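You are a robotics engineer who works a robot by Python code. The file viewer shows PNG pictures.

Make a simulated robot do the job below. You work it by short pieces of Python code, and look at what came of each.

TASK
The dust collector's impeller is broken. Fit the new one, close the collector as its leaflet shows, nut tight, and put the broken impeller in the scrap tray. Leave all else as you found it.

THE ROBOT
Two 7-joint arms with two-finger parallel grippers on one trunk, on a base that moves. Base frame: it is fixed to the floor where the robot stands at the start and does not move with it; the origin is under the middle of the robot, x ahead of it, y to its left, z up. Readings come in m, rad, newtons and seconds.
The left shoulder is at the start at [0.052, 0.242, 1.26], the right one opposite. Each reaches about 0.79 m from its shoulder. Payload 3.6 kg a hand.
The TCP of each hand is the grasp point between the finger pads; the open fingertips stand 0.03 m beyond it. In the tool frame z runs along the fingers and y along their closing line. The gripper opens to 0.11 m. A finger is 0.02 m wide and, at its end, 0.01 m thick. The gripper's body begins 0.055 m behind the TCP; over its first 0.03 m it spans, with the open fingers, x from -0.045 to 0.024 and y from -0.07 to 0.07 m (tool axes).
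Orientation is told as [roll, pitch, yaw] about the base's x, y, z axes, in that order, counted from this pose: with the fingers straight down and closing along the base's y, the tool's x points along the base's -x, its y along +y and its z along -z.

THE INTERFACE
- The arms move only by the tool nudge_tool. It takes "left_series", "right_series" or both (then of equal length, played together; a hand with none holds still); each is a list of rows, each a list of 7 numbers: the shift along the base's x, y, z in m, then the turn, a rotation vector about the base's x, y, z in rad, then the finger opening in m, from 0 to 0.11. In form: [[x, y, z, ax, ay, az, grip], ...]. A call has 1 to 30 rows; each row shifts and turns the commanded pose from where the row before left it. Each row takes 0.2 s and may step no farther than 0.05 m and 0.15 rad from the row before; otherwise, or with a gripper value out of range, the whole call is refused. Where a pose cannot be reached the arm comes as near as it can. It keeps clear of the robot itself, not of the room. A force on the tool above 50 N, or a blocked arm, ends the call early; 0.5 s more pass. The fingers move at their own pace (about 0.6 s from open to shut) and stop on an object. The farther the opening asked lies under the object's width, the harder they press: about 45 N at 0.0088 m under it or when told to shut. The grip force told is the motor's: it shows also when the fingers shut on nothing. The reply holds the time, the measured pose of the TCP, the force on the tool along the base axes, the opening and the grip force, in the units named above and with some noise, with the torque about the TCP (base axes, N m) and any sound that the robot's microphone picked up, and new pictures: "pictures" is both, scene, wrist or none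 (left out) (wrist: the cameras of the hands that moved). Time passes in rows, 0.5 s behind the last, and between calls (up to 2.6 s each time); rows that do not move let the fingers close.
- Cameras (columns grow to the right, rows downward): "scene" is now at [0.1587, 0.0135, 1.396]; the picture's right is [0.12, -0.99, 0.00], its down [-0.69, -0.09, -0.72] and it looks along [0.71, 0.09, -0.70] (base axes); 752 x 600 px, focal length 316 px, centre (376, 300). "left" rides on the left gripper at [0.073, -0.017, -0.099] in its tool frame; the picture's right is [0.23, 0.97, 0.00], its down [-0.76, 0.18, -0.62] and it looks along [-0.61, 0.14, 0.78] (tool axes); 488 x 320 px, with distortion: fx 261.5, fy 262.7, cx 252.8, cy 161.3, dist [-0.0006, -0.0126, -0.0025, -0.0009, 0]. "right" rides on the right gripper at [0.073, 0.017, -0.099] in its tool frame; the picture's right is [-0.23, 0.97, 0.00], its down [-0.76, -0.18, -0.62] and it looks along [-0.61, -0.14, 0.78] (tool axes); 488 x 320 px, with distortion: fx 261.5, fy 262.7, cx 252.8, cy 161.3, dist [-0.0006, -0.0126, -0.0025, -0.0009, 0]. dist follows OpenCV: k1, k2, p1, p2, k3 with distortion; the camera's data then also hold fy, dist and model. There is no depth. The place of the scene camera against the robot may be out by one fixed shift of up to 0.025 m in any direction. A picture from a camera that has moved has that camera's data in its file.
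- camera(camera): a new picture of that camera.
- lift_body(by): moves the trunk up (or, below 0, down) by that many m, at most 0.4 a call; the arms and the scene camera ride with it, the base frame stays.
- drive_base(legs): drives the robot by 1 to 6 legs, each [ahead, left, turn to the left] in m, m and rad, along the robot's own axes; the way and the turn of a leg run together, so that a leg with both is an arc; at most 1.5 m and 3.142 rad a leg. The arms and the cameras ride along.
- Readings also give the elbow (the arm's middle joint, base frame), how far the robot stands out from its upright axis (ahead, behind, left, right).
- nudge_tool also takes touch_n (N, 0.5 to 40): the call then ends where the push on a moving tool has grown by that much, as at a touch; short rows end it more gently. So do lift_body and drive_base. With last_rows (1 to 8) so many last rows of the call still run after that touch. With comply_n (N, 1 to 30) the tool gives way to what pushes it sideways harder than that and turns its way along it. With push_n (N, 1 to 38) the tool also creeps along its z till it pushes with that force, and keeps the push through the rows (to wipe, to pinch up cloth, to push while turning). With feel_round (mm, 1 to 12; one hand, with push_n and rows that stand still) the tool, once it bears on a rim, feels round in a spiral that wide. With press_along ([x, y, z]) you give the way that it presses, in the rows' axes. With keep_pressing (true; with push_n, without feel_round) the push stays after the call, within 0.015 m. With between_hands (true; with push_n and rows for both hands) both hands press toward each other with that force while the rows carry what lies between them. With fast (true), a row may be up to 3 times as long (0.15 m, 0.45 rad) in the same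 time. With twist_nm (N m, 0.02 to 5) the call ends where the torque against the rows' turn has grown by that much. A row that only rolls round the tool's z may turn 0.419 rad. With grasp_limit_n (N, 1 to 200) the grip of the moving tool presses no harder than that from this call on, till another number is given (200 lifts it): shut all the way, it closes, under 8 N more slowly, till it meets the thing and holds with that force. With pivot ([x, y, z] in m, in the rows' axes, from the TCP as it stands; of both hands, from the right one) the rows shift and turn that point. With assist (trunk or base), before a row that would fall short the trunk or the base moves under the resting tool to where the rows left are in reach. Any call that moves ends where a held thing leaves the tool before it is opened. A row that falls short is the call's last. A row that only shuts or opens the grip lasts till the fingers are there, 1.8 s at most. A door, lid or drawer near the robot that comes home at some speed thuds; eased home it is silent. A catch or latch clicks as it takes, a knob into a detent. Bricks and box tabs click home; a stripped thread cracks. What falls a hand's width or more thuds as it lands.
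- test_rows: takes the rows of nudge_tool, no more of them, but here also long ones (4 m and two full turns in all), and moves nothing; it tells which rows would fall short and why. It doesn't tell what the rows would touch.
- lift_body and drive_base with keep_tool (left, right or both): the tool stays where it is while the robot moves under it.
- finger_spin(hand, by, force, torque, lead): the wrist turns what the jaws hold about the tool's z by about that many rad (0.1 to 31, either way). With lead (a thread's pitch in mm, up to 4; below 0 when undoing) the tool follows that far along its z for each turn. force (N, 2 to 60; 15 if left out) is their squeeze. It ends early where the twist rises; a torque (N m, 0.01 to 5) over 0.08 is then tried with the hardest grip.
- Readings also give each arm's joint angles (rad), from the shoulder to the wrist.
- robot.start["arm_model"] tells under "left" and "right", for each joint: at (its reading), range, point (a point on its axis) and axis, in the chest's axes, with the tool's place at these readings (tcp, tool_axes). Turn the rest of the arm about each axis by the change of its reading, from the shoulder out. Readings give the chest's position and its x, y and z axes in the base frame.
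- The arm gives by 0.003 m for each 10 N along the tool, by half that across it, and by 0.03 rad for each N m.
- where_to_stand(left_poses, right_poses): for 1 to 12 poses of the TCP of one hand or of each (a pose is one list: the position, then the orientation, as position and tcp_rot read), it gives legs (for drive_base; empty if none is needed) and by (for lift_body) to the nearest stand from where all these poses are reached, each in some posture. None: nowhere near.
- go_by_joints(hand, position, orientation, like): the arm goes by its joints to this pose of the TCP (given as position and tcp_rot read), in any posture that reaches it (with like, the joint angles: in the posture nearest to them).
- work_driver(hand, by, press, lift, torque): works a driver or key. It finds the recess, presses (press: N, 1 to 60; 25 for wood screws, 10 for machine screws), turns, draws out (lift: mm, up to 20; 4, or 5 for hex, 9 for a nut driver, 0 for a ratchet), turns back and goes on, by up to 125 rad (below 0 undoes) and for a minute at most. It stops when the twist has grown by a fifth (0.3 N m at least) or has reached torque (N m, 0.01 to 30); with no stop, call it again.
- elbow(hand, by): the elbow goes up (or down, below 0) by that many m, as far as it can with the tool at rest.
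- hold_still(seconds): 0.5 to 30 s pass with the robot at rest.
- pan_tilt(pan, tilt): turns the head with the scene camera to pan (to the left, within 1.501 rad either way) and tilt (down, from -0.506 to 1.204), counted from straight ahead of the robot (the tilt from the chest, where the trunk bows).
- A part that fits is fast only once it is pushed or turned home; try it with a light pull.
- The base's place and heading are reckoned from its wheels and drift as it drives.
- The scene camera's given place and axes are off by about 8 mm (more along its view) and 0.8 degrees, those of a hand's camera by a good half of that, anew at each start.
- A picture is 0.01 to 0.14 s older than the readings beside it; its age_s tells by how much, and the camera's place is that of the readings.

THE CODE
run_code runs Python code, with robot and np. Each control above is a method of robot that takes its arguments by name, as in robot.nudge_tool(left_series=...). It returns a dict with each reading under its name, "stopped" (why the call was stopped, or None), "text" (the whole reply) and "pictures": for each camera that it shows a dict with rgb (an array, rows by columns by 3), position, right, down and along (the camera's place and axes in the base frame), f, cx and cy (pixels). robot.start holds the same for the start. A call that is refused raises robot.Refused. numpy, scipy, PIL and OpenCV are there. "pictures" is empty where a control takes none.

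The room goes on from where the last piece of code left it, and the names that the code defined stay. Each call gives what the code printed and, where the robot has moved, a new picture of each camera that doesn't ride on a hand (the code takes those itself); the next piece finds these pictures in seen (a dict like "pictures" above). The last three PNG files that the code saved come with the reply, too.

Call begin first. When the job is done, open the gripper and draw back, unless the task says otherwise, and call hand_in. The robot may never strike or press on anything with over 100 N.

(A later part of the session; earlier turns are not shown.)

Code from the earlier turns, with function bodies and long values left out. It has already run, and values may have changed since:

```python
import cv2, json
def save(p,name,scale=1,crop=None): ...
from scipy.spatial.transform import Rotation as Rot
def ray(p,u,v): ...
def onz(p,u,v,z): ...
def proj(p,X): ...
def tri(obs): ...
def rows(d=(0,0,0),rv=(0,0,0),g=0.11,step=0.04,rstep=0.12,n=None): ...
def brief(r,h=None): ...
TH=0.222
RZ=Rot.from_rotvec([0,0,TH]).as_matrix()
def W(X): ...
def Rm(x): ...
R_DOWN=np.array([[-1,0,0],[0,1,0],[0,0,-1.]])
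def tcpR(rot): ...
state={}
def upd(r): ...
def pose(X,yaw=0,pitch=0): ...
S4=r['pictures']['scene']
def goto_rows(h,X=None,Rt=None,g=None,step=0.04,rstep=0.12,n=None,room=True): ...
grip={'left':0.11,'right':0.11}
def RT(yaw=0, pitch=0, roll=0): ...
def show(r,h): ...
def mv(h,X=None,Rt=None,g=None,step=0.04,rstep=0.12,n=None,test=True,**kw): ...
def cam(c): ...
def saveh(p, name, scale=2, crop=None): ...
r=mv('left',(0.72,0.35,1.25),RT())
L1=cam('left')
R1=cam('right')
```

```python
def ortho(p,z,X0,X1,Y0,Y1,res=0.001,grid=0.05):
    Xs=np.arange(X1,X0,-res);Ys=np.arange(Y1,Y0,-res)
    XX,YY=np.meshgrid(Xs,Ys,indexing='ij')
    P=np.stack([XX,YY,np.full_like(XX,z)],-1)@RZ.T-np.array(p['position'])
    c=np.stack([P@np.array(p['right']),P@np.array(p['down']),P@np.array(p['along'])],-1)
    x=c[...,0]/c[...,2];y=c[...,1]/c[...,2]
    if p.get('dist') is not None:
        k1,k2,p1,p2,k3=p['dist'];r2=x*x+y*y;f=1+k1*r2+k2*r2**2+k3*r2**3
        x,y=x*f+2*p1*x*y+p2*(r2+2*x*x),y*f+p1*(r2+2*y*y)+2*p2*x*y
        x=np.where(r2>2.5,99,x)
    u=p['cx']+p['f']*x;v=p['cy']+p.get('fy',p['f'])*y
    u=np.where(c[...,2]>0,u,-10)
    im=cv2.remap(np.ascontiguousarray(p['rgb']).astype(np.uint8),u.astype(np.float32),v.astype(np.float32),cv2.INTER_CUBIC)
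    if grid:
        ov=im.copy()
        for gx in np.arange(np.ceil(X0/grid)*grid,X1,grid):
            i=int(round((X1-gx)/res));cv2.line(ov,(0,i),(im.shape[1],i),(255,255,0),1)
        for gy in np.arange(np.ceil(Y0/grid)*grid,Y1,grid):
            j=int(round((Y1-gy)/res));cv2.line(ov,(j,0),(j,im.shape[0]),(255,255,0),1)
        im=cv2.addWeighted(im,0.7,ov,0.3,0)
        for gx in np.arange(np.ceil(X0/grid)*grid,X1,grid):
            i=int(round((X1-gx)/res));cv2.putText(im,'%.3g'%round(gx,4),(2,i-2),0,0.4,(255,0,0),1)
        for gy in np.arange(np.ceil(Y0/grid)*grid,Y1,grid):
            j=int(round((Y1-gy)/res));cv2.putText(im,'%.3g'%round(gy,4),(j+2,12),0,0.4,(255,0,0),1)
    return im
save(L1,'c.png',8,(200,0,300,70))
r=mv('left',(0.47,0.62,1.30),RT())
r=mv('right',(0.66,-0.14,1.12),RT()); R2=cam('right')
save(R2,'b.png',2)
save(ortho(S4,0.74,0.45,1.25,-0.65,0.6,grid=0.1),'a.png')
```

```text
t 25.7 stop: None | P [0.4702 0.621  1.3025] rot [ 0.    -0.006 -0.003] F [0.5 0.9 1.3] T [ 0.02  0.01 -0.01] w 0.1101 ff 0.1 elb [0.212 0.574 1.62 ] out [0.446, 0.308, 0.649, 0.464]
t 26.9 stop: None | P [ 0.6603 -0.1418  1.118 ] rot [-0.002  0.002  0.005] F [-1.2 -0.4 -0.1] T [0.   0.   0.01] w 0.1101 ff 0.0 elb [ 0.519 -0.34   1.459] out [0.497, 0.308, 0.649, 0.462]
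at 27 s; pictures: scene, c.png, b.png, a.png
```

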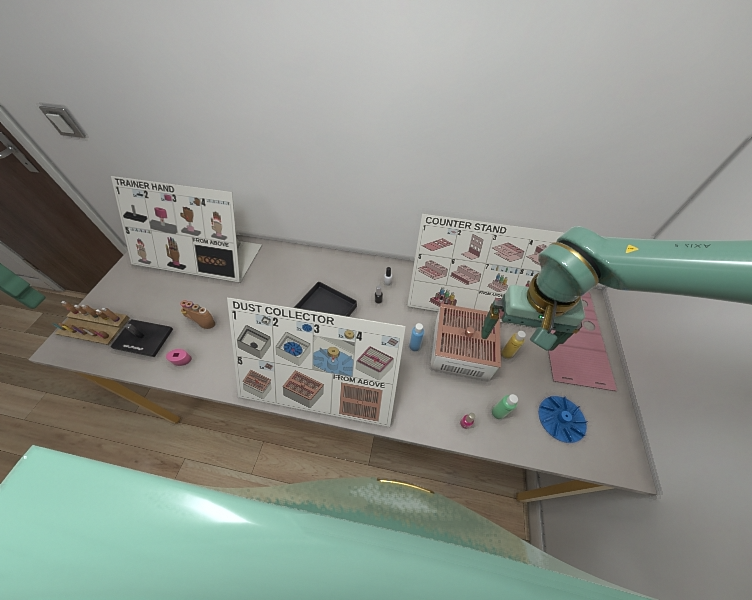

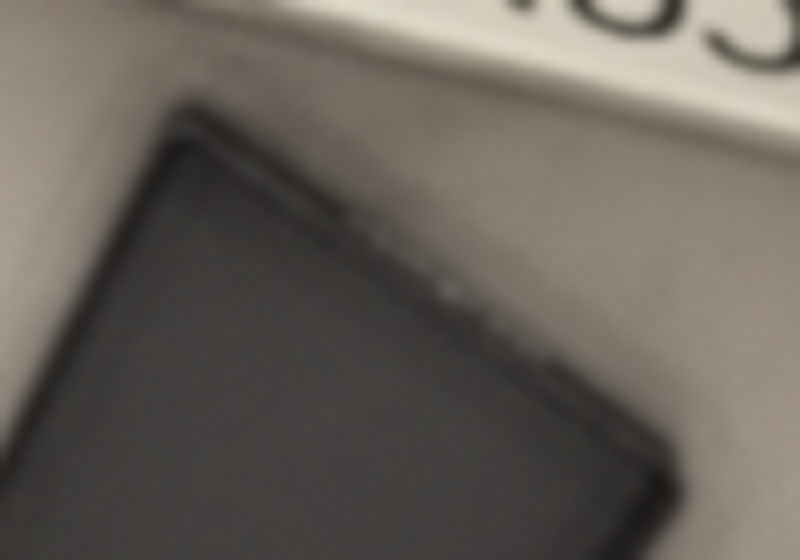

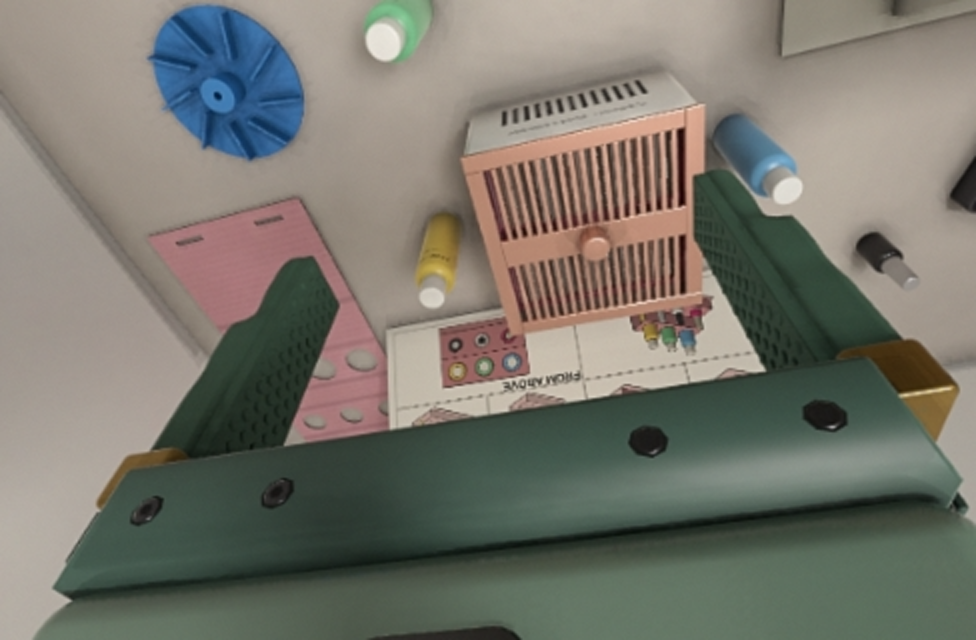

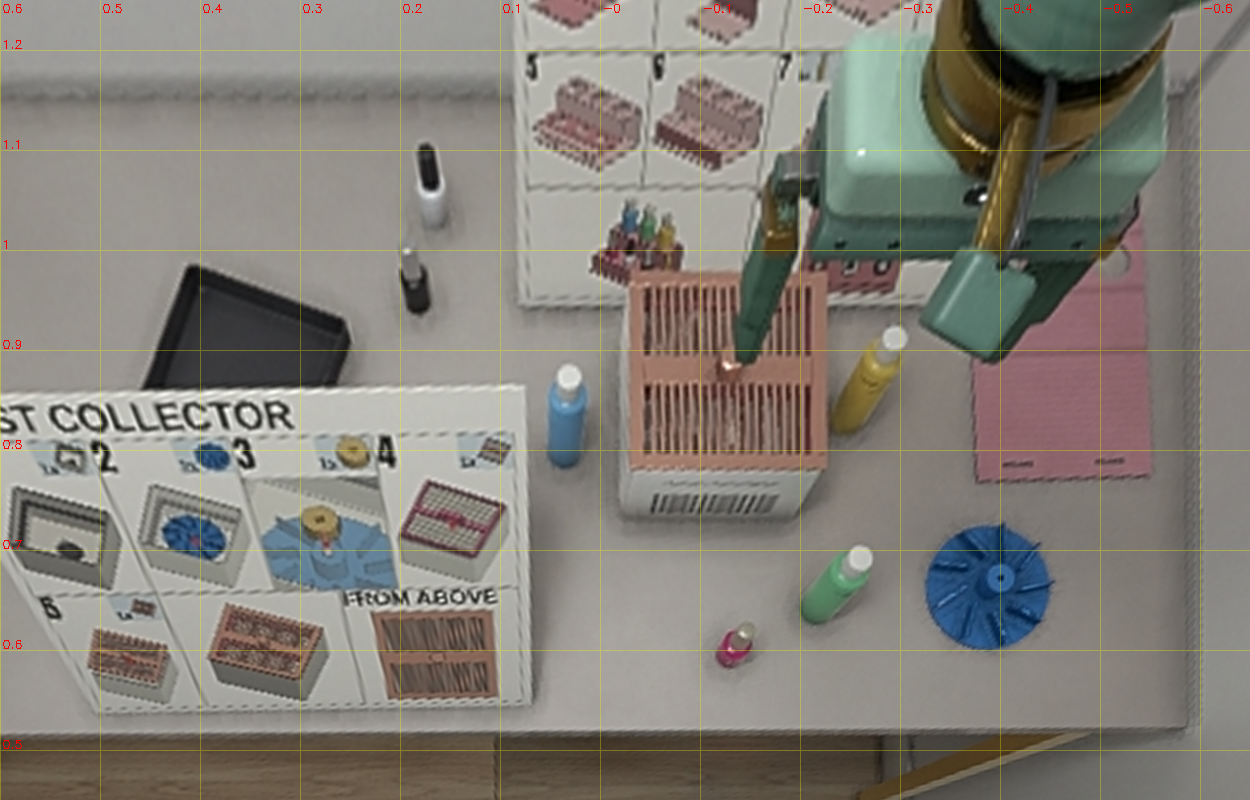

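```python
h2=lambda u,v:((u+0.5)/2-0.5,(v+0.5)/2-0.5)
for nm,a,b in [('NL',(622,141),(705,105)),('NR',(441,180),(461,157)),('FR',(483,317),(510,335)),('FL',(635,291),(701,303)),('knob',(545,246),(595,246)),('imp',(249,129),(217,96)),('green',(379,97),(384,40)),('yellow',(419,286),(432,295)),('sheet1',(188,238),(149,236)),('sheet2',(312,207),(299,198))]:
    X,e=tri([(R1,*h2(*a)),(R2,*h2(*b))]); print(nm,Rm(X).round(4),e)
r=robot.lift_body(by=-0.15,keep_tool='right'); upd(r); show(r,'right'); show(r,'left'); print(Rm(r['chest position']),r['chest axes'])
r=robot.lift_body(by=-0.12,keep_tool='right'); upd(r); show(r,'right'); show(r,'left'); print(Rm(r['chest position']),r['chest axes'])
```

```text
NL [ 0.7146 -0.019   0.862 ] [array([0.1, 0.2]), array([-0.1, -0.3])]
NR [ 0.7173 -0.1857  0.8507] [array([-0.2, -0.2]), array([0.3, 0.3])]
FR [ 0.8684 -0.1836  0.8706] [array([-0.2,  0.4]), array([ 0.3, -0.5])]
FL [ 0.8814 -0.0191  0.8565] [array([-0.1,  0.5]), array([ 0.1, -0.6])]
knob [ 0.7957 -0.1023  0.8735] [array([0. , 0.4]), array([ 0. , -0.5])]
imp [ 0.6518 -0.3772  0.7751] [array([ 0.1, -0.1]), array([-0.2,  0.1])]
green [ 0.631  -0.2072  0.8748] [array([0.4, 0.1]), array([-0.5, -0.1])]
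yellow [ 0.811  -0.2353  0.8754] [array([ 0., -0.]), array([-0.,  0.])]
sheet1 [ 0.7611 -0.5354  0.7474] [array([0. , 0.1]), array([-0. , -0.1])]
sheet2 [ 0.7648 -0.3781  0.7262] [array([-0.,  0.]), array([ 0., -0.])]
t 29.8 stop: None | P [ 0.661  -0.1401  1.1196] rot [-0.002  0.    -0.003] F [-0.1 -0.6 -0.8] T [-0.01  0.    0.01] w 0.1101 ff 0.0 elb [ 0.514 -0.377  1.394] out [0.496, 0.308, 0.647, 0.49]
t 29.8 stop: None | P [0.4718 0.6186 1.1511] rot [ 0.002 -0.005 -0.003] F [-0.1  0.4  0.5] T [ 0.02  0.01 -0.01] w 0.1101 ff 0.1 elb [0.231 0.566 1.495] out [0.496, 0.308, 0.647, 0.49]
[0.23615723 0.04070152 1.3602    ] [[0.9739, 0.224, -0.0375], [-0.2242, 0.9746, -0.0001], [0.0365, 0.0085, 0.9993]]
t 32.2 stop: None | P [ 0.6611 -0.1401  1.12  ] rot [-0.002  0.    -0.003] F [ 0.  -0.3 -0.9] T [0.02 0.03 0.01] w 0.1101 ff 0.1 elb [ 0.512 -0.385  1.336] out [0.495, 0.308, 0.646, 0.499]
t 32.2 stop: None | P [0.4728 0.6182 1.0318] rot [ 0.002 -0.005 -0.003] F [ 0.9 -0.  -0.8] T [ 0.03 -0.02  0.  ] w 0.1101 ff 0.2 elb [0.241 0.554 1.392] out [0.495, 0.308, 0.646, 0.499]
[0.2610939 0.0408137 1.2397   ] [[0.9692, 0.2229, -0.1051], [-0.2242, 0.9746, -0.0001], [0.1024, 0.0237, 0.9945]]
at 32 s; pictures: scene
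```

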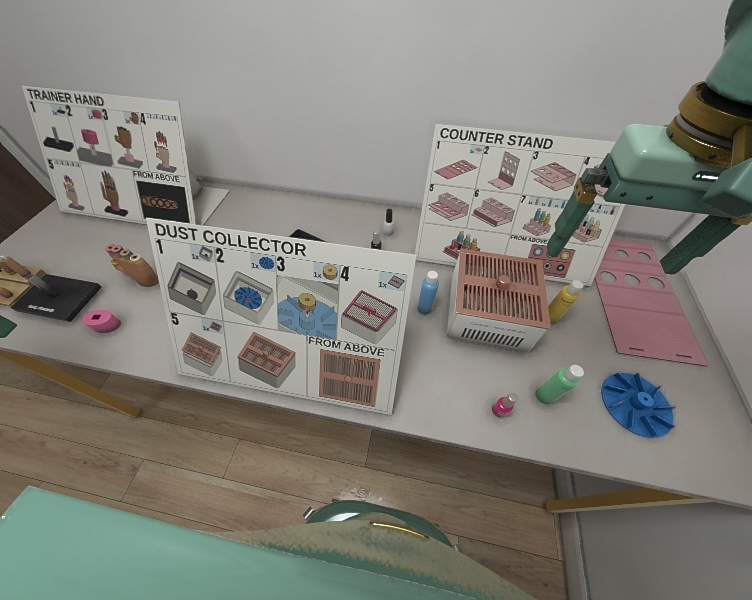

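```python
r=robot.pan_tilt(pan=0.55,tilt=0.7); upd(r)
S5=r['pictures']['scene']
save(S5,'a.png',4,(250,200,550,440))
```

```text
at 33 s; pictures: scene, a.png
```

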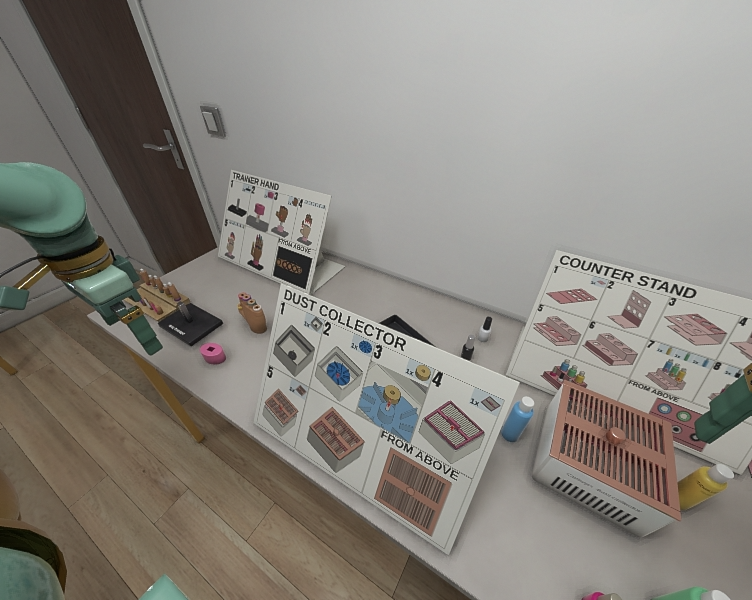

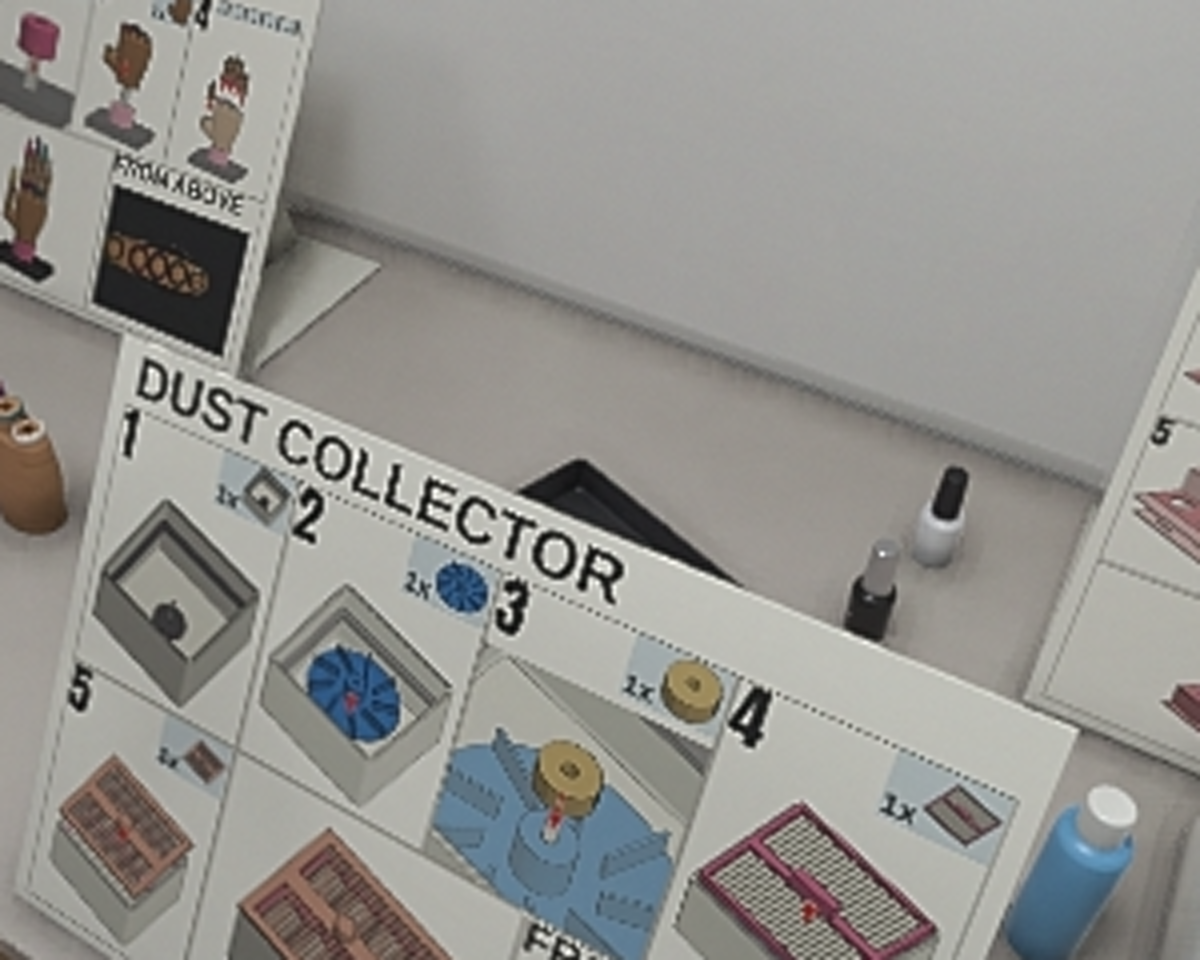

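```python
r=robot.pan_tilt(pan=-0.3,tilt=0.8); upd(r)
views=[]
def snap(h='right',store=True):
    r=robot.hold_still(seconds=0.5); upd(r)
    p=cam(h); p['tcp']=np.array(r[h+'_position']); p['R']=tcpR(r[h+'_tcp_rot']); p['w']=r[h+'_grip_width']
    if store: views.append(p)
    return p
for X,Rt in [((0.66,-0.14,1.08),RT()),((0.64,-0.28,1.05),RT(0.0)),((0.70,-0.30,1.05),RT(0.6)),((0.72,-0.30,1.05),RT(1.2)),((0.70,-0.20,1.05),RT(0.3,0.3)),((0.70,-0.14,1.05),RT(-0.6)),((0.72,-0.14,1.05),RT(-1.2))]:
    mv('right',X,Rt); snap()
    if state['stands out'][3]>0.57: break
def sheet(ps,name,cols=3,scale=1):
    ims=[p['rgb'] if isinstance(p,dict) else p for p in ps]
    while len(ims)%cols: ims.append(np.zeros_like(ims[0]))
    save(np.vstack([np.hstack(ims[i:i+cols]) for i in range(0,len(ims),cols)]),name,scale)
sheet(views,'a.png')
```

```text
t 35.6 stop: None | P [ 0.6601 -0.14    1.078 ] rot [-0.001  0.001  0.006] F [ 0.8 -0.3  0. ] T [ 0.01 -0.    0.02] w 0.1101 ff 0.0 elb [ 0.521 -0.387  1.314] out [0.495, 0.308, 0.646, 0.5]
t 37.3 stop: None | P [ 0.6392 -0.2815  1.053 ] rot [ 0.004 -0.004 -0.001] F [-0.8 -0.3 -0.6] T [ 0.02 -0.    0.01] w 0.1101 ff 0.0 elb [ 0.428 -0.474  1.287] out [0.466, 0.308, 0.646, 0.588]
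at 38 s; pictures: scene, a.png
```

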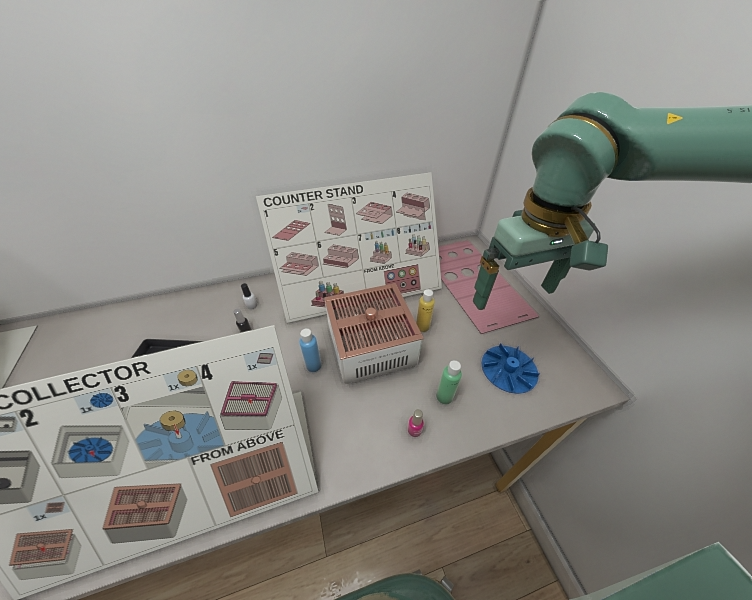

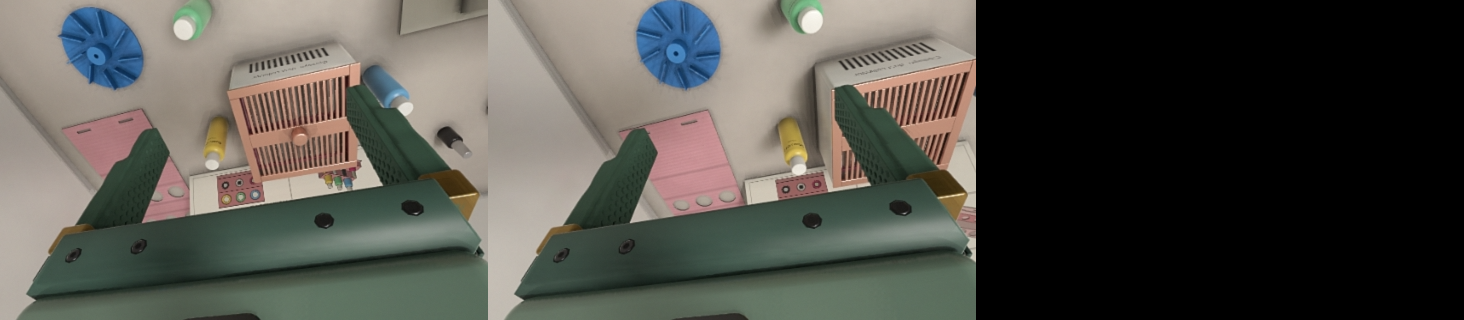

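```python
r=robot.drive_base(legs=[[0.04,0.09,0.0]],keep_tool='right',touch_n=10); upd(r); show(r,'right'); show(r,'left'); print(Rm(r['robot x, y, heading'][:2]+[0]),r['robot x, y, heading'])
def wallgap(r=None):
    r=r or state
    return Rm(list(r['robot x, y, heading'][:2])+[0])[1]-r['stands out'][3]+0.59
print(wallgap())
```

```text
t 40.4 stop: None | P [ 0.6403 -0.2833  1.0521] rot [ 0.    -0.003 -0.004] F [-0.5 -0.7  0. ] T [ 0.04 -0.05  0.  ] w 0.1101 ff 0.1 elb [ 0.394 -0.433  1.28 ] out [0.432, 0.298, 0.646, 0.613]
    {'cut short': 'leg 1'}
t 40.4 stop: None | P [0.5033 0.6862 1.0312] rot [ 0.002 -0.005 -0.003] F [ 0.6 -0.2  0.7] T [0.   0.01 0.01] w 0.1101 ff 0.1 elb [0.275 0.624 1.39 ] out [0.432, 0.298, 0.646, 0.613]
    {'cut short': 'leg 1'}
[0.2535052 0.1071116 0.       ] [0.2237, 0.1603, 0.225]
0.08411159860951878
at 40 s; pictures: scene
```

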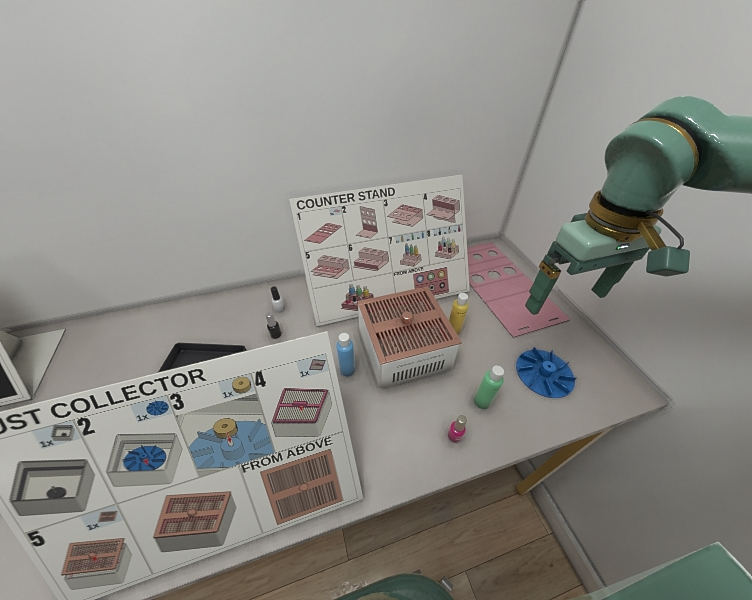

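```python
print(r['text'])
```

```text
t: 40.4
left_position: [0.3399, 0.7802, 1.0312]
left_tcp_rot: [0.002, -0.005, 0.219]
left_force: [0.6, -0.1, 0.7]
left_ft_torque: [0.0, 0.01, 0.01]
left_grip_width: 0.1101
left_finger_force: 0.1
left_joint angles: [0.428, 2.161, -0.953, 1.944, 2.279, -1.052, 0.122]
left_elbow: [0.131, 0.6695, 1.39]
right_position: [0.687, -0.1354, 1.0521]
right_tcp_rot: [0.0, -0.003, 0.218]
right_force: [-0.3, -0.8, 0.0]
right_ft_torque: [0.05, -0.04, 0.0]
right_grip_width: 0.1101
right_finger_force: 0.1
right_joint angles: [2.388, 1.347, -2.358, 2.053, -2.005, 1.71, -3.016]
right_elbow: [0.4801, -0.3355, 1.2804]
trunk travel left (down, up): [-0.354, 0.409]
robot x, y, heading: [0.2237, 0.1603, 0.225]
stands out: [0.432, 0.298, 0.646, 0.613]
chest position: [0.2594, 0.1708, 1.2405]
chest axes: [[0.9692, 0.2231, -0.1043], [-0.2243, 0.9745, -0.0001], [0.1016, 0.0235, 0.9945]]
head pan, tilt: [-0.3, 0.799]
cut short: leg 1
at 40 s; pictures: none, as the robot has not moved
```

```python
from scipy.optimize import least_squares
AM=robot.start['arm_model']
def fk(h,q,ch=None):
    m=AM[h]; R=np.eye(3); t=np.zeros(3); pts=[]
    for i in range(7):
        a=np.array(m['axis'][i]);a/=np.linalg.norm(a);p=np.array(m['point'][i])
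        pts.append(R@p+t)
        Ri=Rot.from_rotvec(a*(q[i]-m['at'][i])).as_matrix()
        t=R@(p-Ri@p)+t; R=R@Ri
    tcp=R@np.array(m['tcp'])+t; Rt=R@np.array(m['tool_axes']).T
    cp,ca=ch if ch else (np.array(state['chest position']),np.array(state['chest axes']).T)
    return ca@tcp+cp, ca@Rt, np.array(pts)@ca.T+cp
p,Rt,pts=fk('right',state['right_joint angles']); print(p,state['right_position'],pts[3],state['right_elbow']); print(Rt.round(3))
def iks(h,X,Rt,n=40,ch=None,seed=0):
    rng=np.random.default_rng(seed); lim=np.array(AM[h]['range']); out=[]
    P=W(X)
    def res(q):
        p,R,_=fk(h,q,ch); return np.r_[(p-P)*5,Rot.from_matrix(R@Rt.T).as_rotvec()]
    for k in range(n):
        q0=rng.uniform(lim[:,0]+.1,lim[:,1]-.1)
        s=least_squares(res,q0,bounds=(lim[:,0],lim[:,1]),max_nfev=60)
        if s.cost<1e-7: out.append(s.x)
    return out
import time;t0=time.time()
for X in [(0.796,-0.10,0.82),(0.652,-0.377,0.78)]:
    print(X)
    for q in sorted(iks('right',X,RT()),key=lambda q:(np.sign(q[5]),fk('right',q)[2][3][2])):
        print(q.round(2),'elb',Rm(fk('right',q)[2][3]).round(2))
print(time.time()-t0)
```

```text
[ 0.68638759 -0.13551809  1.05294686] [0.687, -0.1354, 1.0521] [ 0.47869493 -0.33428354  1.28156058] [0.4801, -0.3355, 1.2804]
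[[-0.976 -0.217  0.004]
 [-0.217  0.976  0.001]
 [-0.004  0.    -1.   ]]
(0.796, -0.1, 0.82)
[ 0.69 -0.08  0.02  1.13  0.66 -2.13  0.76] elb [ 0.51 -0.11  1.  ]
[ 0.77  0.24 -0.54  1.14  1.17 -2.02  1.04] elb [ 0.52 -0.19  1.01]
[ 1.13  0.48 -1.36  1.14  1.62 -1.57  1.13] elb [ 0.56 -0.25  1.09]
[ 1.15  0.48 -1.4   1.14  1.63 -1.55  1.13] elb [ 0.56 -0.25  1.1 ]
[ 1.45  0.45 -1.99  1.14  1.92 -1.19  1.06] elb [ 0.59 -0.24  1.16]
[ 1.62  0.34 -2.37  1.14  2.19 -0.95  0.93] elb [ 0.61 -0.22  1.2 ]
[ 1.68 -0.39  2.54  1.14 -1.9  -0.85 -0.27] elb [ 0.61 -0.03  1.21]
[ 0.77 -0.36  0.54  1.14  1.9   1.97  2.21] elb [ 0.51 -0.03  1.02]
[ 0.79 -0.39  0.6   1.14  1.86  1.94  2.19] elb [ 0.52 -0.03  1.03]
[ 1.07  0.46 -1.25  1.14 -2.56  1.64 -2.99] elb [ 0.56 -0.25  1.08]
[ 1.29  0.49 -1.67  1.14 -2.17  1.39 -2.82] elb [ 0.58 -0.25  1.13]
[ 1.34  0.48 -1.78  1.14 -2.08  1.33 -2.79] elb [ 0.58 -0.25  1.14]
[ 1.5   0.42 -2.1   1.14 -1.77  1.13 -2.72] elb [ 0.6  -0.24  1.17]
[ 1.68 -0.38  2.56  1.14  0.78  0.84  2.45] elb [ 0.61 -0.03  1.22]
[ 1.68 -0.38  2.57  1.14  0.77  0.83  2.45] elb [ 0.61 -0.03  1.22]
(0.652, -0.377, 0.78)
[ 0.41  0.15  0.66  1.39  0.67 -2.14  0.06] elb [ 0.43 -0.2   0.95]
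[ 0.34  0.26  0.52  1.39  0.84 -2.14  0.19] elb [ 0.41 -0.22  0.95]
[ 0.28  0.37  0.37  1.39  0.99 -2.1   0.31] elb [ 0.39 -0.25  0.96]
[ 0.28  0.39  0.35  1.39  1.01 -2.09  0.32] elb [ 0.39 -0.26  0.96]
[ 0.22  0.66  0.02  1.39  1.26 -1.89  0.48] elb [ 0.37 -0.32  1.  ]
[ 0.98 -0.15  1.54  1.39 -0.4  -1.66 -0.79] elb [ 0.55 -0.11  1.04]
[ 1.14 -0.13  1.77  1.39 -0.65 -1.48 -0.96] elb [ 0.58 -0.12  1.08]
[ 1.44 -0.    2.21  1.39 -1.13 -1.07 -1.23] elb [ 0.61 -0.15  1.15]
[ 1.03  1.18 -1.61  1.39  1.71 -1.06  0.56] elb [ 0.43 -0.41  1.15]
[ 1.57  1.07 -2.42  1.39  1.92 -0.74  0.46] elb [ 0.48 -0.4   1.2 ]
[ 0.64 -0.05  1.04  1.39  2.    2.    1.48] elb [ 0.48 -0.14  0.98]
[ 0.65 -0.06  1.06  1.39  1.98  1.99  1.47] elb [ 0.49 -0.14  0.98]
[ 0.23  0.81 -0.18  1.39 -2.86  1.74  2.6 ] elb [ 0.37 -0.35  1.02]
[ 0.4   1.04 -0.63  1.39 -2.47  1.45  2.88] elb [ 0.38 -0.39  1.08]
[ 0.59  1.13 -0.96  1.39 -2.28  1.3   2.99] elb [ 0.4  -0.4   1.11]
[1.58 0.13 2.45 1.39 1.28 0.82 1.4 ] elb [ 0.61 -0.19  1.19]
[1.64 0.21 2.57 1.39 1.18 0.69 1.46] elb [ 0.61 -0.21  1.2 ]
[1.64 0.21 2.57 1.39 1.18 0.69 1.46] elb [ 0.61 -0.21  1.2 ]
18.114209175109863
at 40 s; pictures: none, as the robot has not moved
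```

```python
mv('right',(0.68,-0.17,1.14),RT(-0.3))
def ik_near(h,X,Rt,q0,ch=None):
    lim=np.array(AM[h]['range']); P=W(X); q0=np.clip(q0,lim[:,0]+.01,lim[:,1]-.01)
    def res(q):
        p,R,_=fk(h,q,ch); return np.r_[(p-P)*50,Rot.from_matrix(R@Rt.T).as_rotvec()*10,0.03*(q-q0)]
    s=least_squares(res,q0,bounds=(lim[:,0],lim[:,1]))
    return s.x,np.linalg.norm(res(s.x)[:6])
q,e=ik_near('right',(0.68,-0.17,1.14),RT(),np.array([1.4,0.7,-1.4,1.8,1.9,-2.1,1.5])); print(q.round(2),e,Rm(fk('right',q)[2][3]))
r=robot.go_by_joints(hand='right',position=list(map(float,W((0.68,-0.17,1.14)))),orientation=[0,0,TH],like=list(map(float,q))); upd(r); show(r,'right'); print(r['right_joint angles'],wallgap())
```

```text
t 41.7 stop: None | P [ 0.6795 -0.1703  1.1418] rot [-0.002 -0.003 -0.296] F [ 0.1 -0.  -0.4] T [ 0.03 -0.02 -0.01] w 0.1101 ff 0.0 elb [ 0.473 -0.38   1.344] out [0.477, 0.298, 0.647, 0.561]
[ 1.79  1.03 -1.42  1.97  2.52 -2.22  1.75] 0.00011430870122632367 [ 0.49587109 -0.38389989  1.26609888]
t 47.6 stop: None | P [ 0.68   -0.1694  1.1398] rot [-0.003  0.     0.002] F [-0.6 -0.2 -0.1] T [-0.01 -0.02 -0.02] w 0.1101 ff 0.1 elb [ 0.495 -0.381  1.273] out [0.481, 0.298, 0.646, 0.561]
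[1.819, 1.028, -1.464, 1.965, 2.503, -2.194, 1.733] 0.13601405270566058
at 48 s; pictures: scene
```

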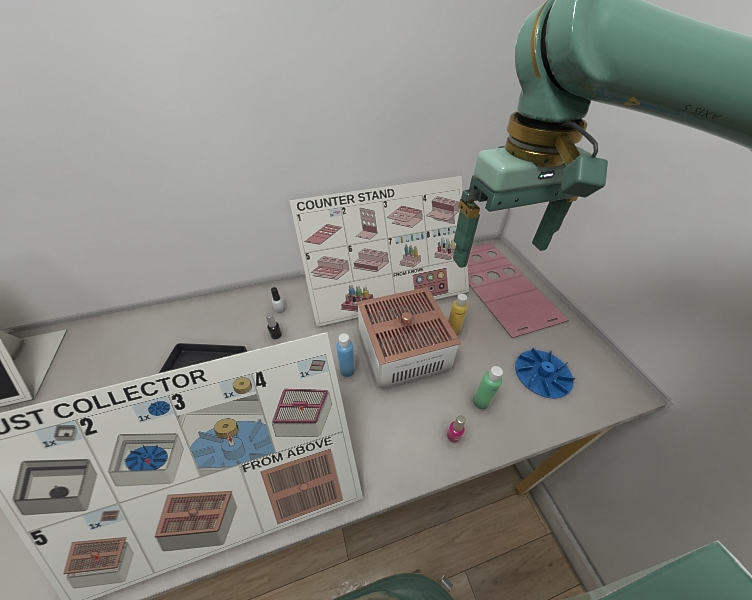

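```python
views=[]
for X,Rt in [((0.66,-0.15,1.06),RT()),((0.63,-0.28,1.02),RT(0.0)),((0.67,-0.31,1.02),RT(0.6)),((0.70,-0.31,1.02),RT(1.2)),((0.74,-0.26,1.02),RT(1.6)),((0.70,-0.20,1.03),RT(0.3,0.3)),((0.70,-0.14,1.03),RT(-0.6)),((0.73,-0.14,1.04),RT(-1.2)),((0.74,-0.13,0.98),RT(0))]:
    try: mv('right',X,Rt)
    except RuntimeError: continue
    snap()
    if wallgap()<0.04: break
sheet(views,'a.png')
```

```text
t 48.6 stop: None | P [ 0.6612 -0.1503  1.06  ] rot [ 0.002 -0.001  0.002] F [-0.1 -0.2 -1. ] T [-0.04 -0.02 -0.02] w 0.1101 ff 0.1 elb [ 0.493 -0.388  1.229] out [0.461, 0.298, 0.646, 0.563]
t 50.3 stop: None | P [ 0.6306 -0.2798  1.0216] rot [-0.001  0.001 -0.007] F [ 0.2 -0.9  0.9] T [0.   0.   0.01] w 0.1101 ff 0.0 elb [ 0.386 -0.436  1.225] out [0.429, 0.298, 0.646, 0.613]
t 52.5 stop: None | P [ 0.671  -0.3115  1.0168] rot [0.004 0.003 0.606] F [ 0.4  0.8 -0.1] T [-0.01 -0.03  0.04] w 0.1101 ff 0.0 elb [ 0.408 -0.432  1.217] out [0.473, 0.298, 0.646, 0.606]
t 54.5 stop: None | P [ 0.7003 -0.3085  1.0199] rot [-0.003 -0.004  1.203] F [-0.6  0.9  0.5] T [ 0.01 -0.05  0.  ] w 0.1101 ff 0.0 elb [ 0.432 -0.419  1.208] out [0.514, 0.298, 0.646, 0.597]
t 56.2 stop: None | P [ 0.7401 -0.2608  1.0203] rot [-2.000e-03  1.000e-03  1.602e+00] F [-0.4  1.2 -0.6] T [-0.01  0.   -0.01] w 0.1101 ff 0.0 elb [ 0.482 -0.392  1.199] out [0.555, 0.298, 0.647, 0.573]
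t 59.6 stop: None | P [ 0.701  -0.2003  1.0293] rot [0.089 0.288 0.312] F [-1.3  0.2  0.3] T [ 0.01 -0.    0.  ] w 0.1101 ff 0.2 elb [ 0.522 -0.368  1.243] out [0.555, 0.298, 0.647, 0.546]
t 62.1 stop: None | P [ 0.6969 -0.1394  1.0308] rot [ 0.005  0.001 -0.599] F [ 0.6  0.5 -0.9] T [ 0.    0.02 -0.01] w 0.1101 ff 0.0 elb [ 0.519 -0.365  1.257] out [0.497, 0.298, 0.646, 0.546]
t 64.1 stop: None | P [ 0.7305 -0.1414  1.0378] rot [-1.000e-03  4.000e-03 -1.204e+00] F [ 0.1  1.  -0.9] T [-0.01  0.03 -0.02] w 0.1101 ff 0.1 elb [ 0.534 -0.35   1.272] out [0.547, 0.298, 0.646, 0.532]
t 67.2 stop: None | P [ 0.7411 -0.1283  0.9812] rot [0.002 0.003 0.002] F [-0.9  0.7  0.9] T [ 0.01 -0.    0.03] w 0.1101 ff 0.2 elb [ 0.546 -0.341  1.216] out [0.541, 0.298, 0.646, 0.519]
at 68 s; pictures: scene, a.png
```

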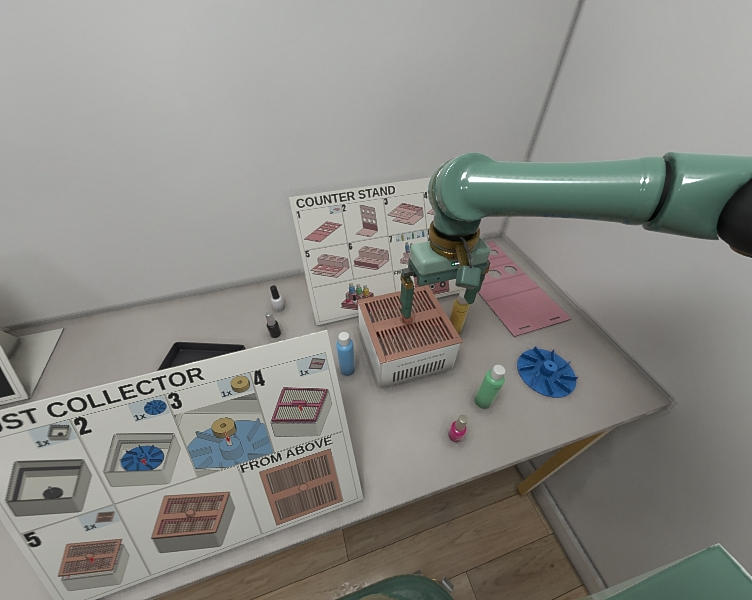

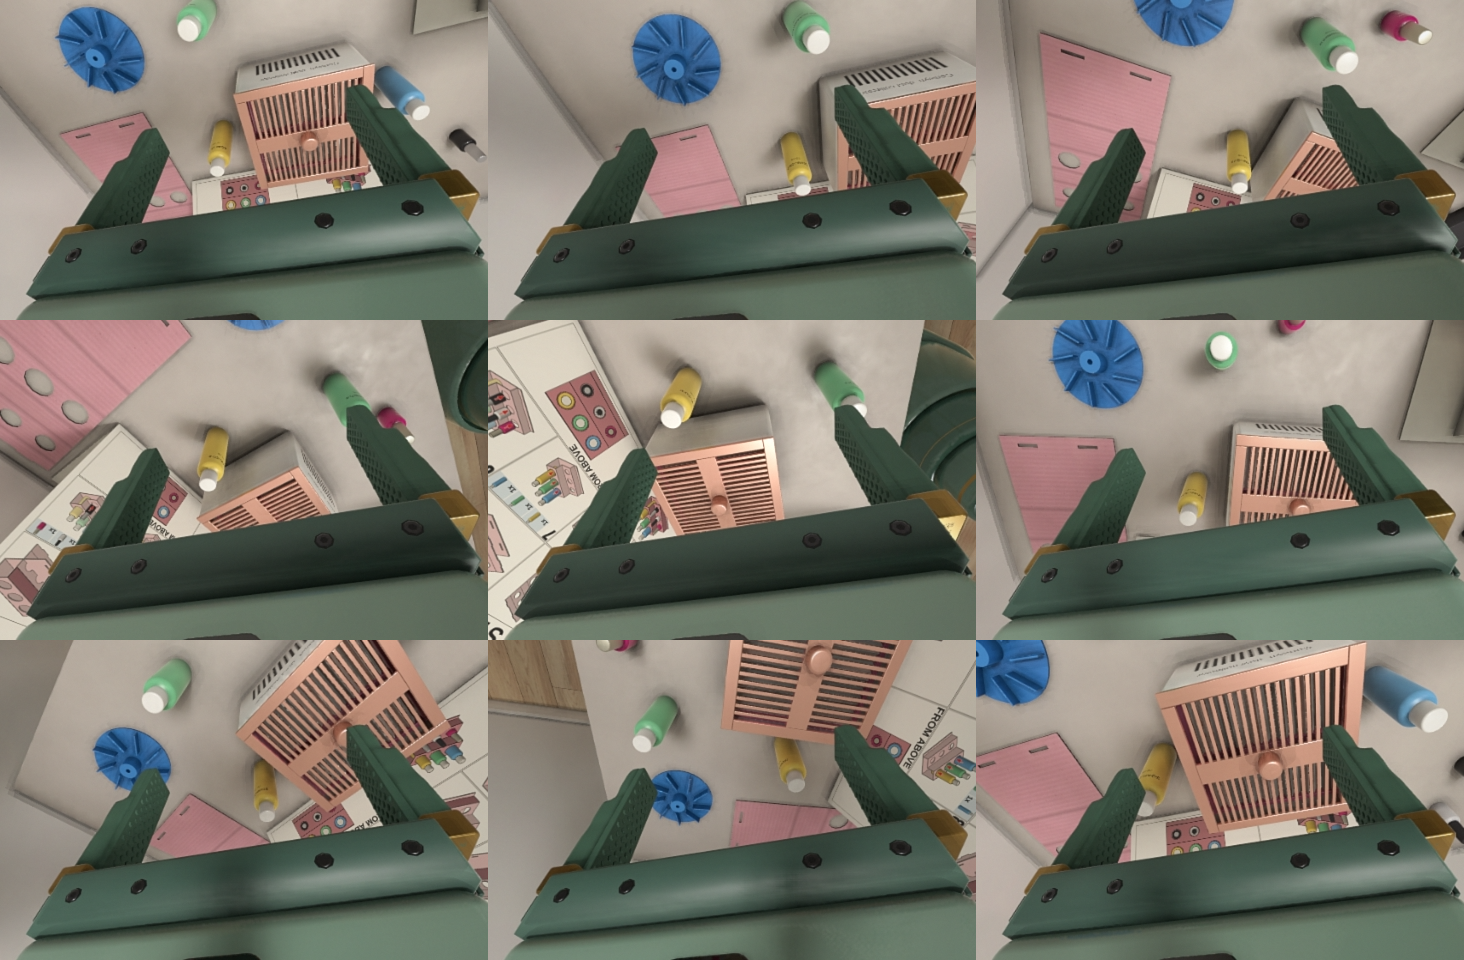

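```python
def camT(p):  # camera pose in tool frame
    Rc=np.stack([p['right'],p['down'],p['along']],1)
    return p['R'].T@(np.array(p['position'])-p['tcp']), p['R'].T@Rc
for p in views[:3]:
    t,Rc=camT(p); print(t.round(4),Rc.T.round(3).tolist())
CT0={'right':(np.mean([camT(p)[0] for p in views],0),Rot.from_matrix([camT(p)[1] for p in views]).mean().as_matrix())}
cal=np.zeros(6)
def fix(p,c=None):
    c=cal if c is None else c
    Rc=np.stack([p['right'],p['down'],p['along']],1)
    U,_,Vt=np.linalg.svd(Rc);Rc=U@Vt
    Rtool=Rc@CT0['right'][1].T
    Rn=Rc@Rot.from_rotvec(c[3:]).as_matrix()
    q=dict(p); q['position']=np.array(p['position'])+Rtool@c[:3]; q['right'],q['down'],q['along']=Rn.T
    return q
gm=np.zeros((320,488),np.uint8)
cv2.fillPoly(gm,[np.array([(0,320),(0,235),(70,222),(110,160),(150,124),(162,126),(173,150),(148,218),(378,180),(342,122),(343,82),(368,82),(400,105),(440,166),(488,166),(488,320)])],1)
def visible(p,X,m=8):
    u,v=proj(p,W(X))
    if not(m<u<488-m and m<v<320-m): return False
    return gm[int(v)-m:int(v)+m,int(u)-m:int(u)+m].max()==0
def patch(p,X,hw,res=0.00025):
    return ortho(p,X[2],X[0]-hw,X[0]+hw-1e-9,X[1]-hw,X[1]+hw-1e-9,res,0)
feat={'imp':([0.652,-0.377,0.775],0.011),'green':([0.631,-0.207,0.875],0.014),'yellow':([0.811,-0.235,0.875],0.014),'knob':([0.796,-0.102,0.875],0.014),'s1':([0.762,-0.535,0.74],0.016),'s2':([0.765,-0.372,0.74],0.016),'NR':([0.716,-0.185,0.858],0.016),'NL':([0.716,-0.019,0.858],0.016),'FR':([0.88,-0.185,0.858],0.016),'slot1':([0.778,-0.50,0.74],0.02),'slot2':([0.778,-0.405,0.74],0.02)}
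ims=[]
for k,(X,hw) in feat.items():
    row=[]
    for p in views:
        im=patch(fix(p),X,0.025,0.0005)[:100,:100]
        if not visible(fix(p),X): im=im//4
        row.append(im)
    ims.append(np.hstack(row))
save(np.vstack(ims),'a.png')
```

```text
[ 0.0745  0.018  -0.0989] [[-0.228, 0.974, 0.002], [-0.761, -0.177, -0.624], [-0.607, -0.144, 0.782]]
[ 0.0736  0.0168 -0.1003] [[-0.224, 0.975, 0.0], [-0.763, -0.175, -0.622], [-0.607, -0.139, 0.783]]
[ 0.0737  0.0178 -0.0988] [[-0.228, 0.974, 0.001], [-0.761, -0.177, -0.624], [-0.607, -0.143, 0.781]]
at 68 s; pictures: a.png
```

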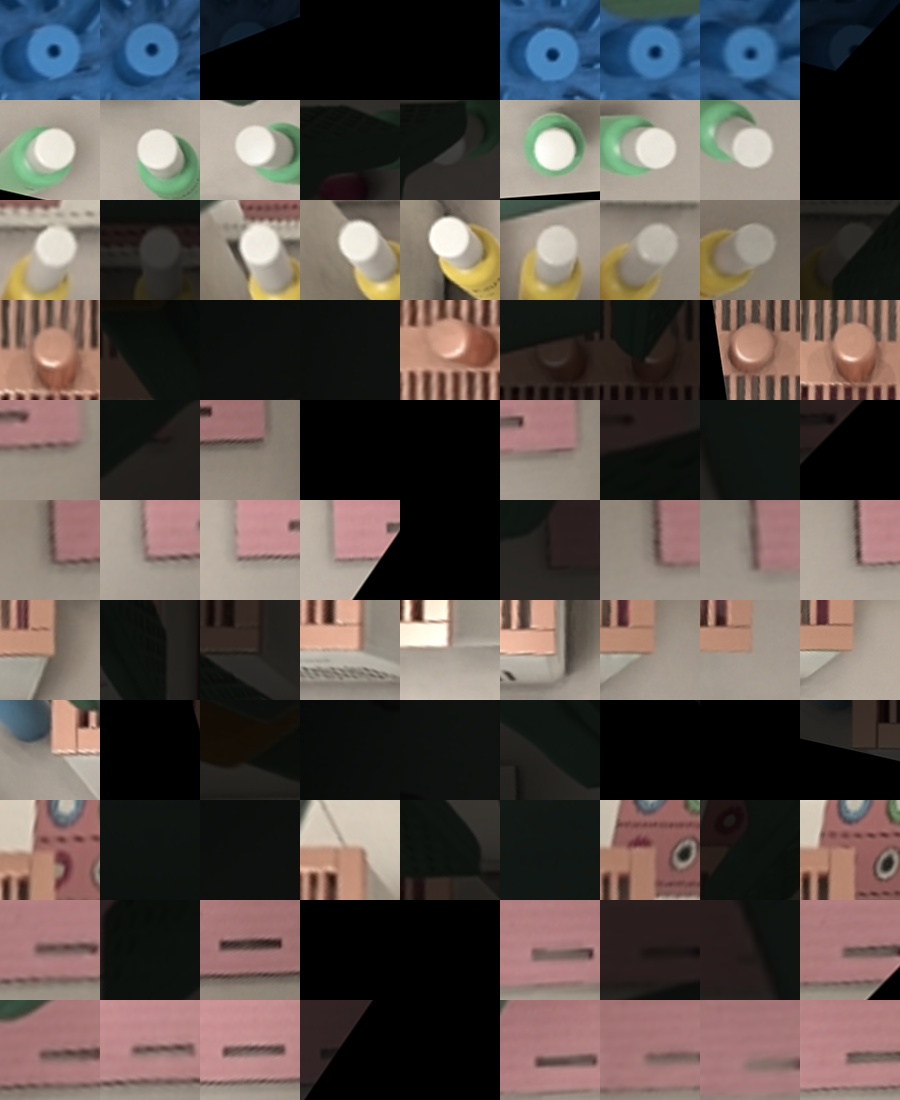

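```python
picks={'imp':{0:(54,51),1:(52,50),5:(53,55),6:(55,52),7:(50,53)},
'green':{0:(54,49),1:(57,49),2:(55,46),5:(54,49),6:(55,48),7:(52,47)},
'yellow':{0:(57,44),2:(61,42),3:(58,42),4:(48,37),5:(57,45),6:(58,43),7:(55,44)},
'knob':{0:(55,49),4:(50,40),7:(53,45),8:(53,44)},
's1':{0:(80,43),2:(64,40),5:(76,49)},
's2':{0:(54,62),1:(46,57),2:(39,58),3:(35,58),6:(60,62),7:(58,68),8:(61,62)},
'NR':{0:(54,55),3:(62,50),4:(51,46),5:(55,54),6:(54,52),7:(51,51),8:(53,50)},
'slot1':{0:(67,47),2:(51,44),5:(63,53)},
'slot2':{0:(71,54),1:(63,50),2:(54,51),5:(66,61)},
'FR':{0:(54,51),3:(64,46),6:(55,47),8:(55,46)}}
obs=[]
for k,d in picks.items():
    X=feat[k][0]
    for i,(j_,i_) in d.items():
        obs.append((k,views[i],proj(fix(views[i]),W((X[0]+0.025-i_*0.0005,X[1]+0.025-j_*0.0005,X[2])))))
def BA(obs,c0,X0,verbose=True):
    names=sorted(set(o[0] for o in obs))
    x0=np.r_[c0,np.concatenate([X0[n] for n in names])]
    def res(x):
        out=[]
        cache={}
        for k,p,uv in obs:
            if id(p) not in cache: cache[id(p)]=fix(p,x[:6])
            i=names.index(k); out.append(proj(cache[id(p)],W(x[6+3*i:9+3*i]))-uv)
        return np.r_[np.concatenate(out),x[:3]/0.004*0.5,x[3:6]/0.008*0.5]
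    s=least_squares(res,x0,x_scale=0.001,loss='soft_l1')
    cov=np.linalg.inv(s.jac.T@s.jac)*np.mean(s.fun**2)
    sd=np.sqrt(np.diag(cov))
    if verbose:
        print('cal',s.x[:6].round(4),'sd',sd[:6].round(4),'rms',np.sqrt(np.mean(s.fun[:-6]**2)))
        for i,n in enumerate(names): print(n,s.x[6+3*i:9+3*i].round(4),sd[6+3*i:9+3*i].round(4))
    return s.x[:6],{n:s.x[6+3*i:9+3*i] for i,n in enumerate(names)},s
cal,PT,s_=BA(obs,cal,{k:v[0] for k,v in feat.items()})
```

```text
cal [ 0.0035  0.0014 -0.0045 -0.0092  0.0014  0.0001] sd [0.0009 0.0009 0.0013 0.0027 0.0024 0.0021] rms 0.5412941981405969
FR [ 0.8861 -0.1878  0.8588] [0.0009 0.0005 0.0015]
NR [ 0.7158 -0.1866  0.8587] [0.0003 0.0004 0.0014]
green [ 0.6315 -0.2084  0.8778] [0.0004 0.0004 0.0012]
imp [ 0.6512 -0.3761  0.7831] [0.0006 0.001  0.0018]
knob [ 0.7994 -0.1022  0.8783] [0.0006 0.0004 0.0017]
s1 [ 0.7585 -0.5312  0.764 ] [0.0013 0.0017 0.0025]
s2 [ 0.7548 -0.3648  0.7605] [0.0006 0.0006 0.0015]
slot1 [ 0.7721 -0.4921  0.7634] [0.0013 0.0015 0.0024]
slot2 [ 0.7688 -0.4033  0.7628] [0.0011 0.001  0.0022]
yellow [ 0.8154 -0.2379  0.8792] [0.0004 0.0004 0.0013]
at 68 s; pictures: none, as the robot has not moved
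```

```python
mv('right',(0.60,-0.08,1.05),RT()); pA=snap()
mv('right',(0.58,-0.25,1.05),RT(-0.3)); pB=snap()
save(ortho(fix(pA),0.76,0.48,0.95,-0.62,0.2),'a.png',1.5)
save(ortho(fix(pB),0.76,0.48,0.95,-0.62,0.2),'b.png',1.5)
print(wallgap())
```

```text
t 69.1 stop: None | P [ 0.5997 -0.0818  1.0497] rot [ 0.002 -0.01   0.001] F [-0.4 -0.1  0.8] T [-0.   -0.02 -0.01] w 0.1101 ff 0.0 elb [ 0.525 -0.361  1.267] out [0.4, 0.298, 0.646, 0.537]
t 71.0 stop: None | P [ 0.5821 -0.251   1.0485] rot [ 0.001  0.    -0.3  ] F [ 0.3  0.4 -0.9] T [-0.03 -0.    0.  ] w 0.1101 ff 0.1 elb [ 0.364 -0.443  1.236] out [0.379, 0.298, 0.646, 0.618]
0.08001405270566064
at 71 s; pictures: scene, a.png, b.png
```

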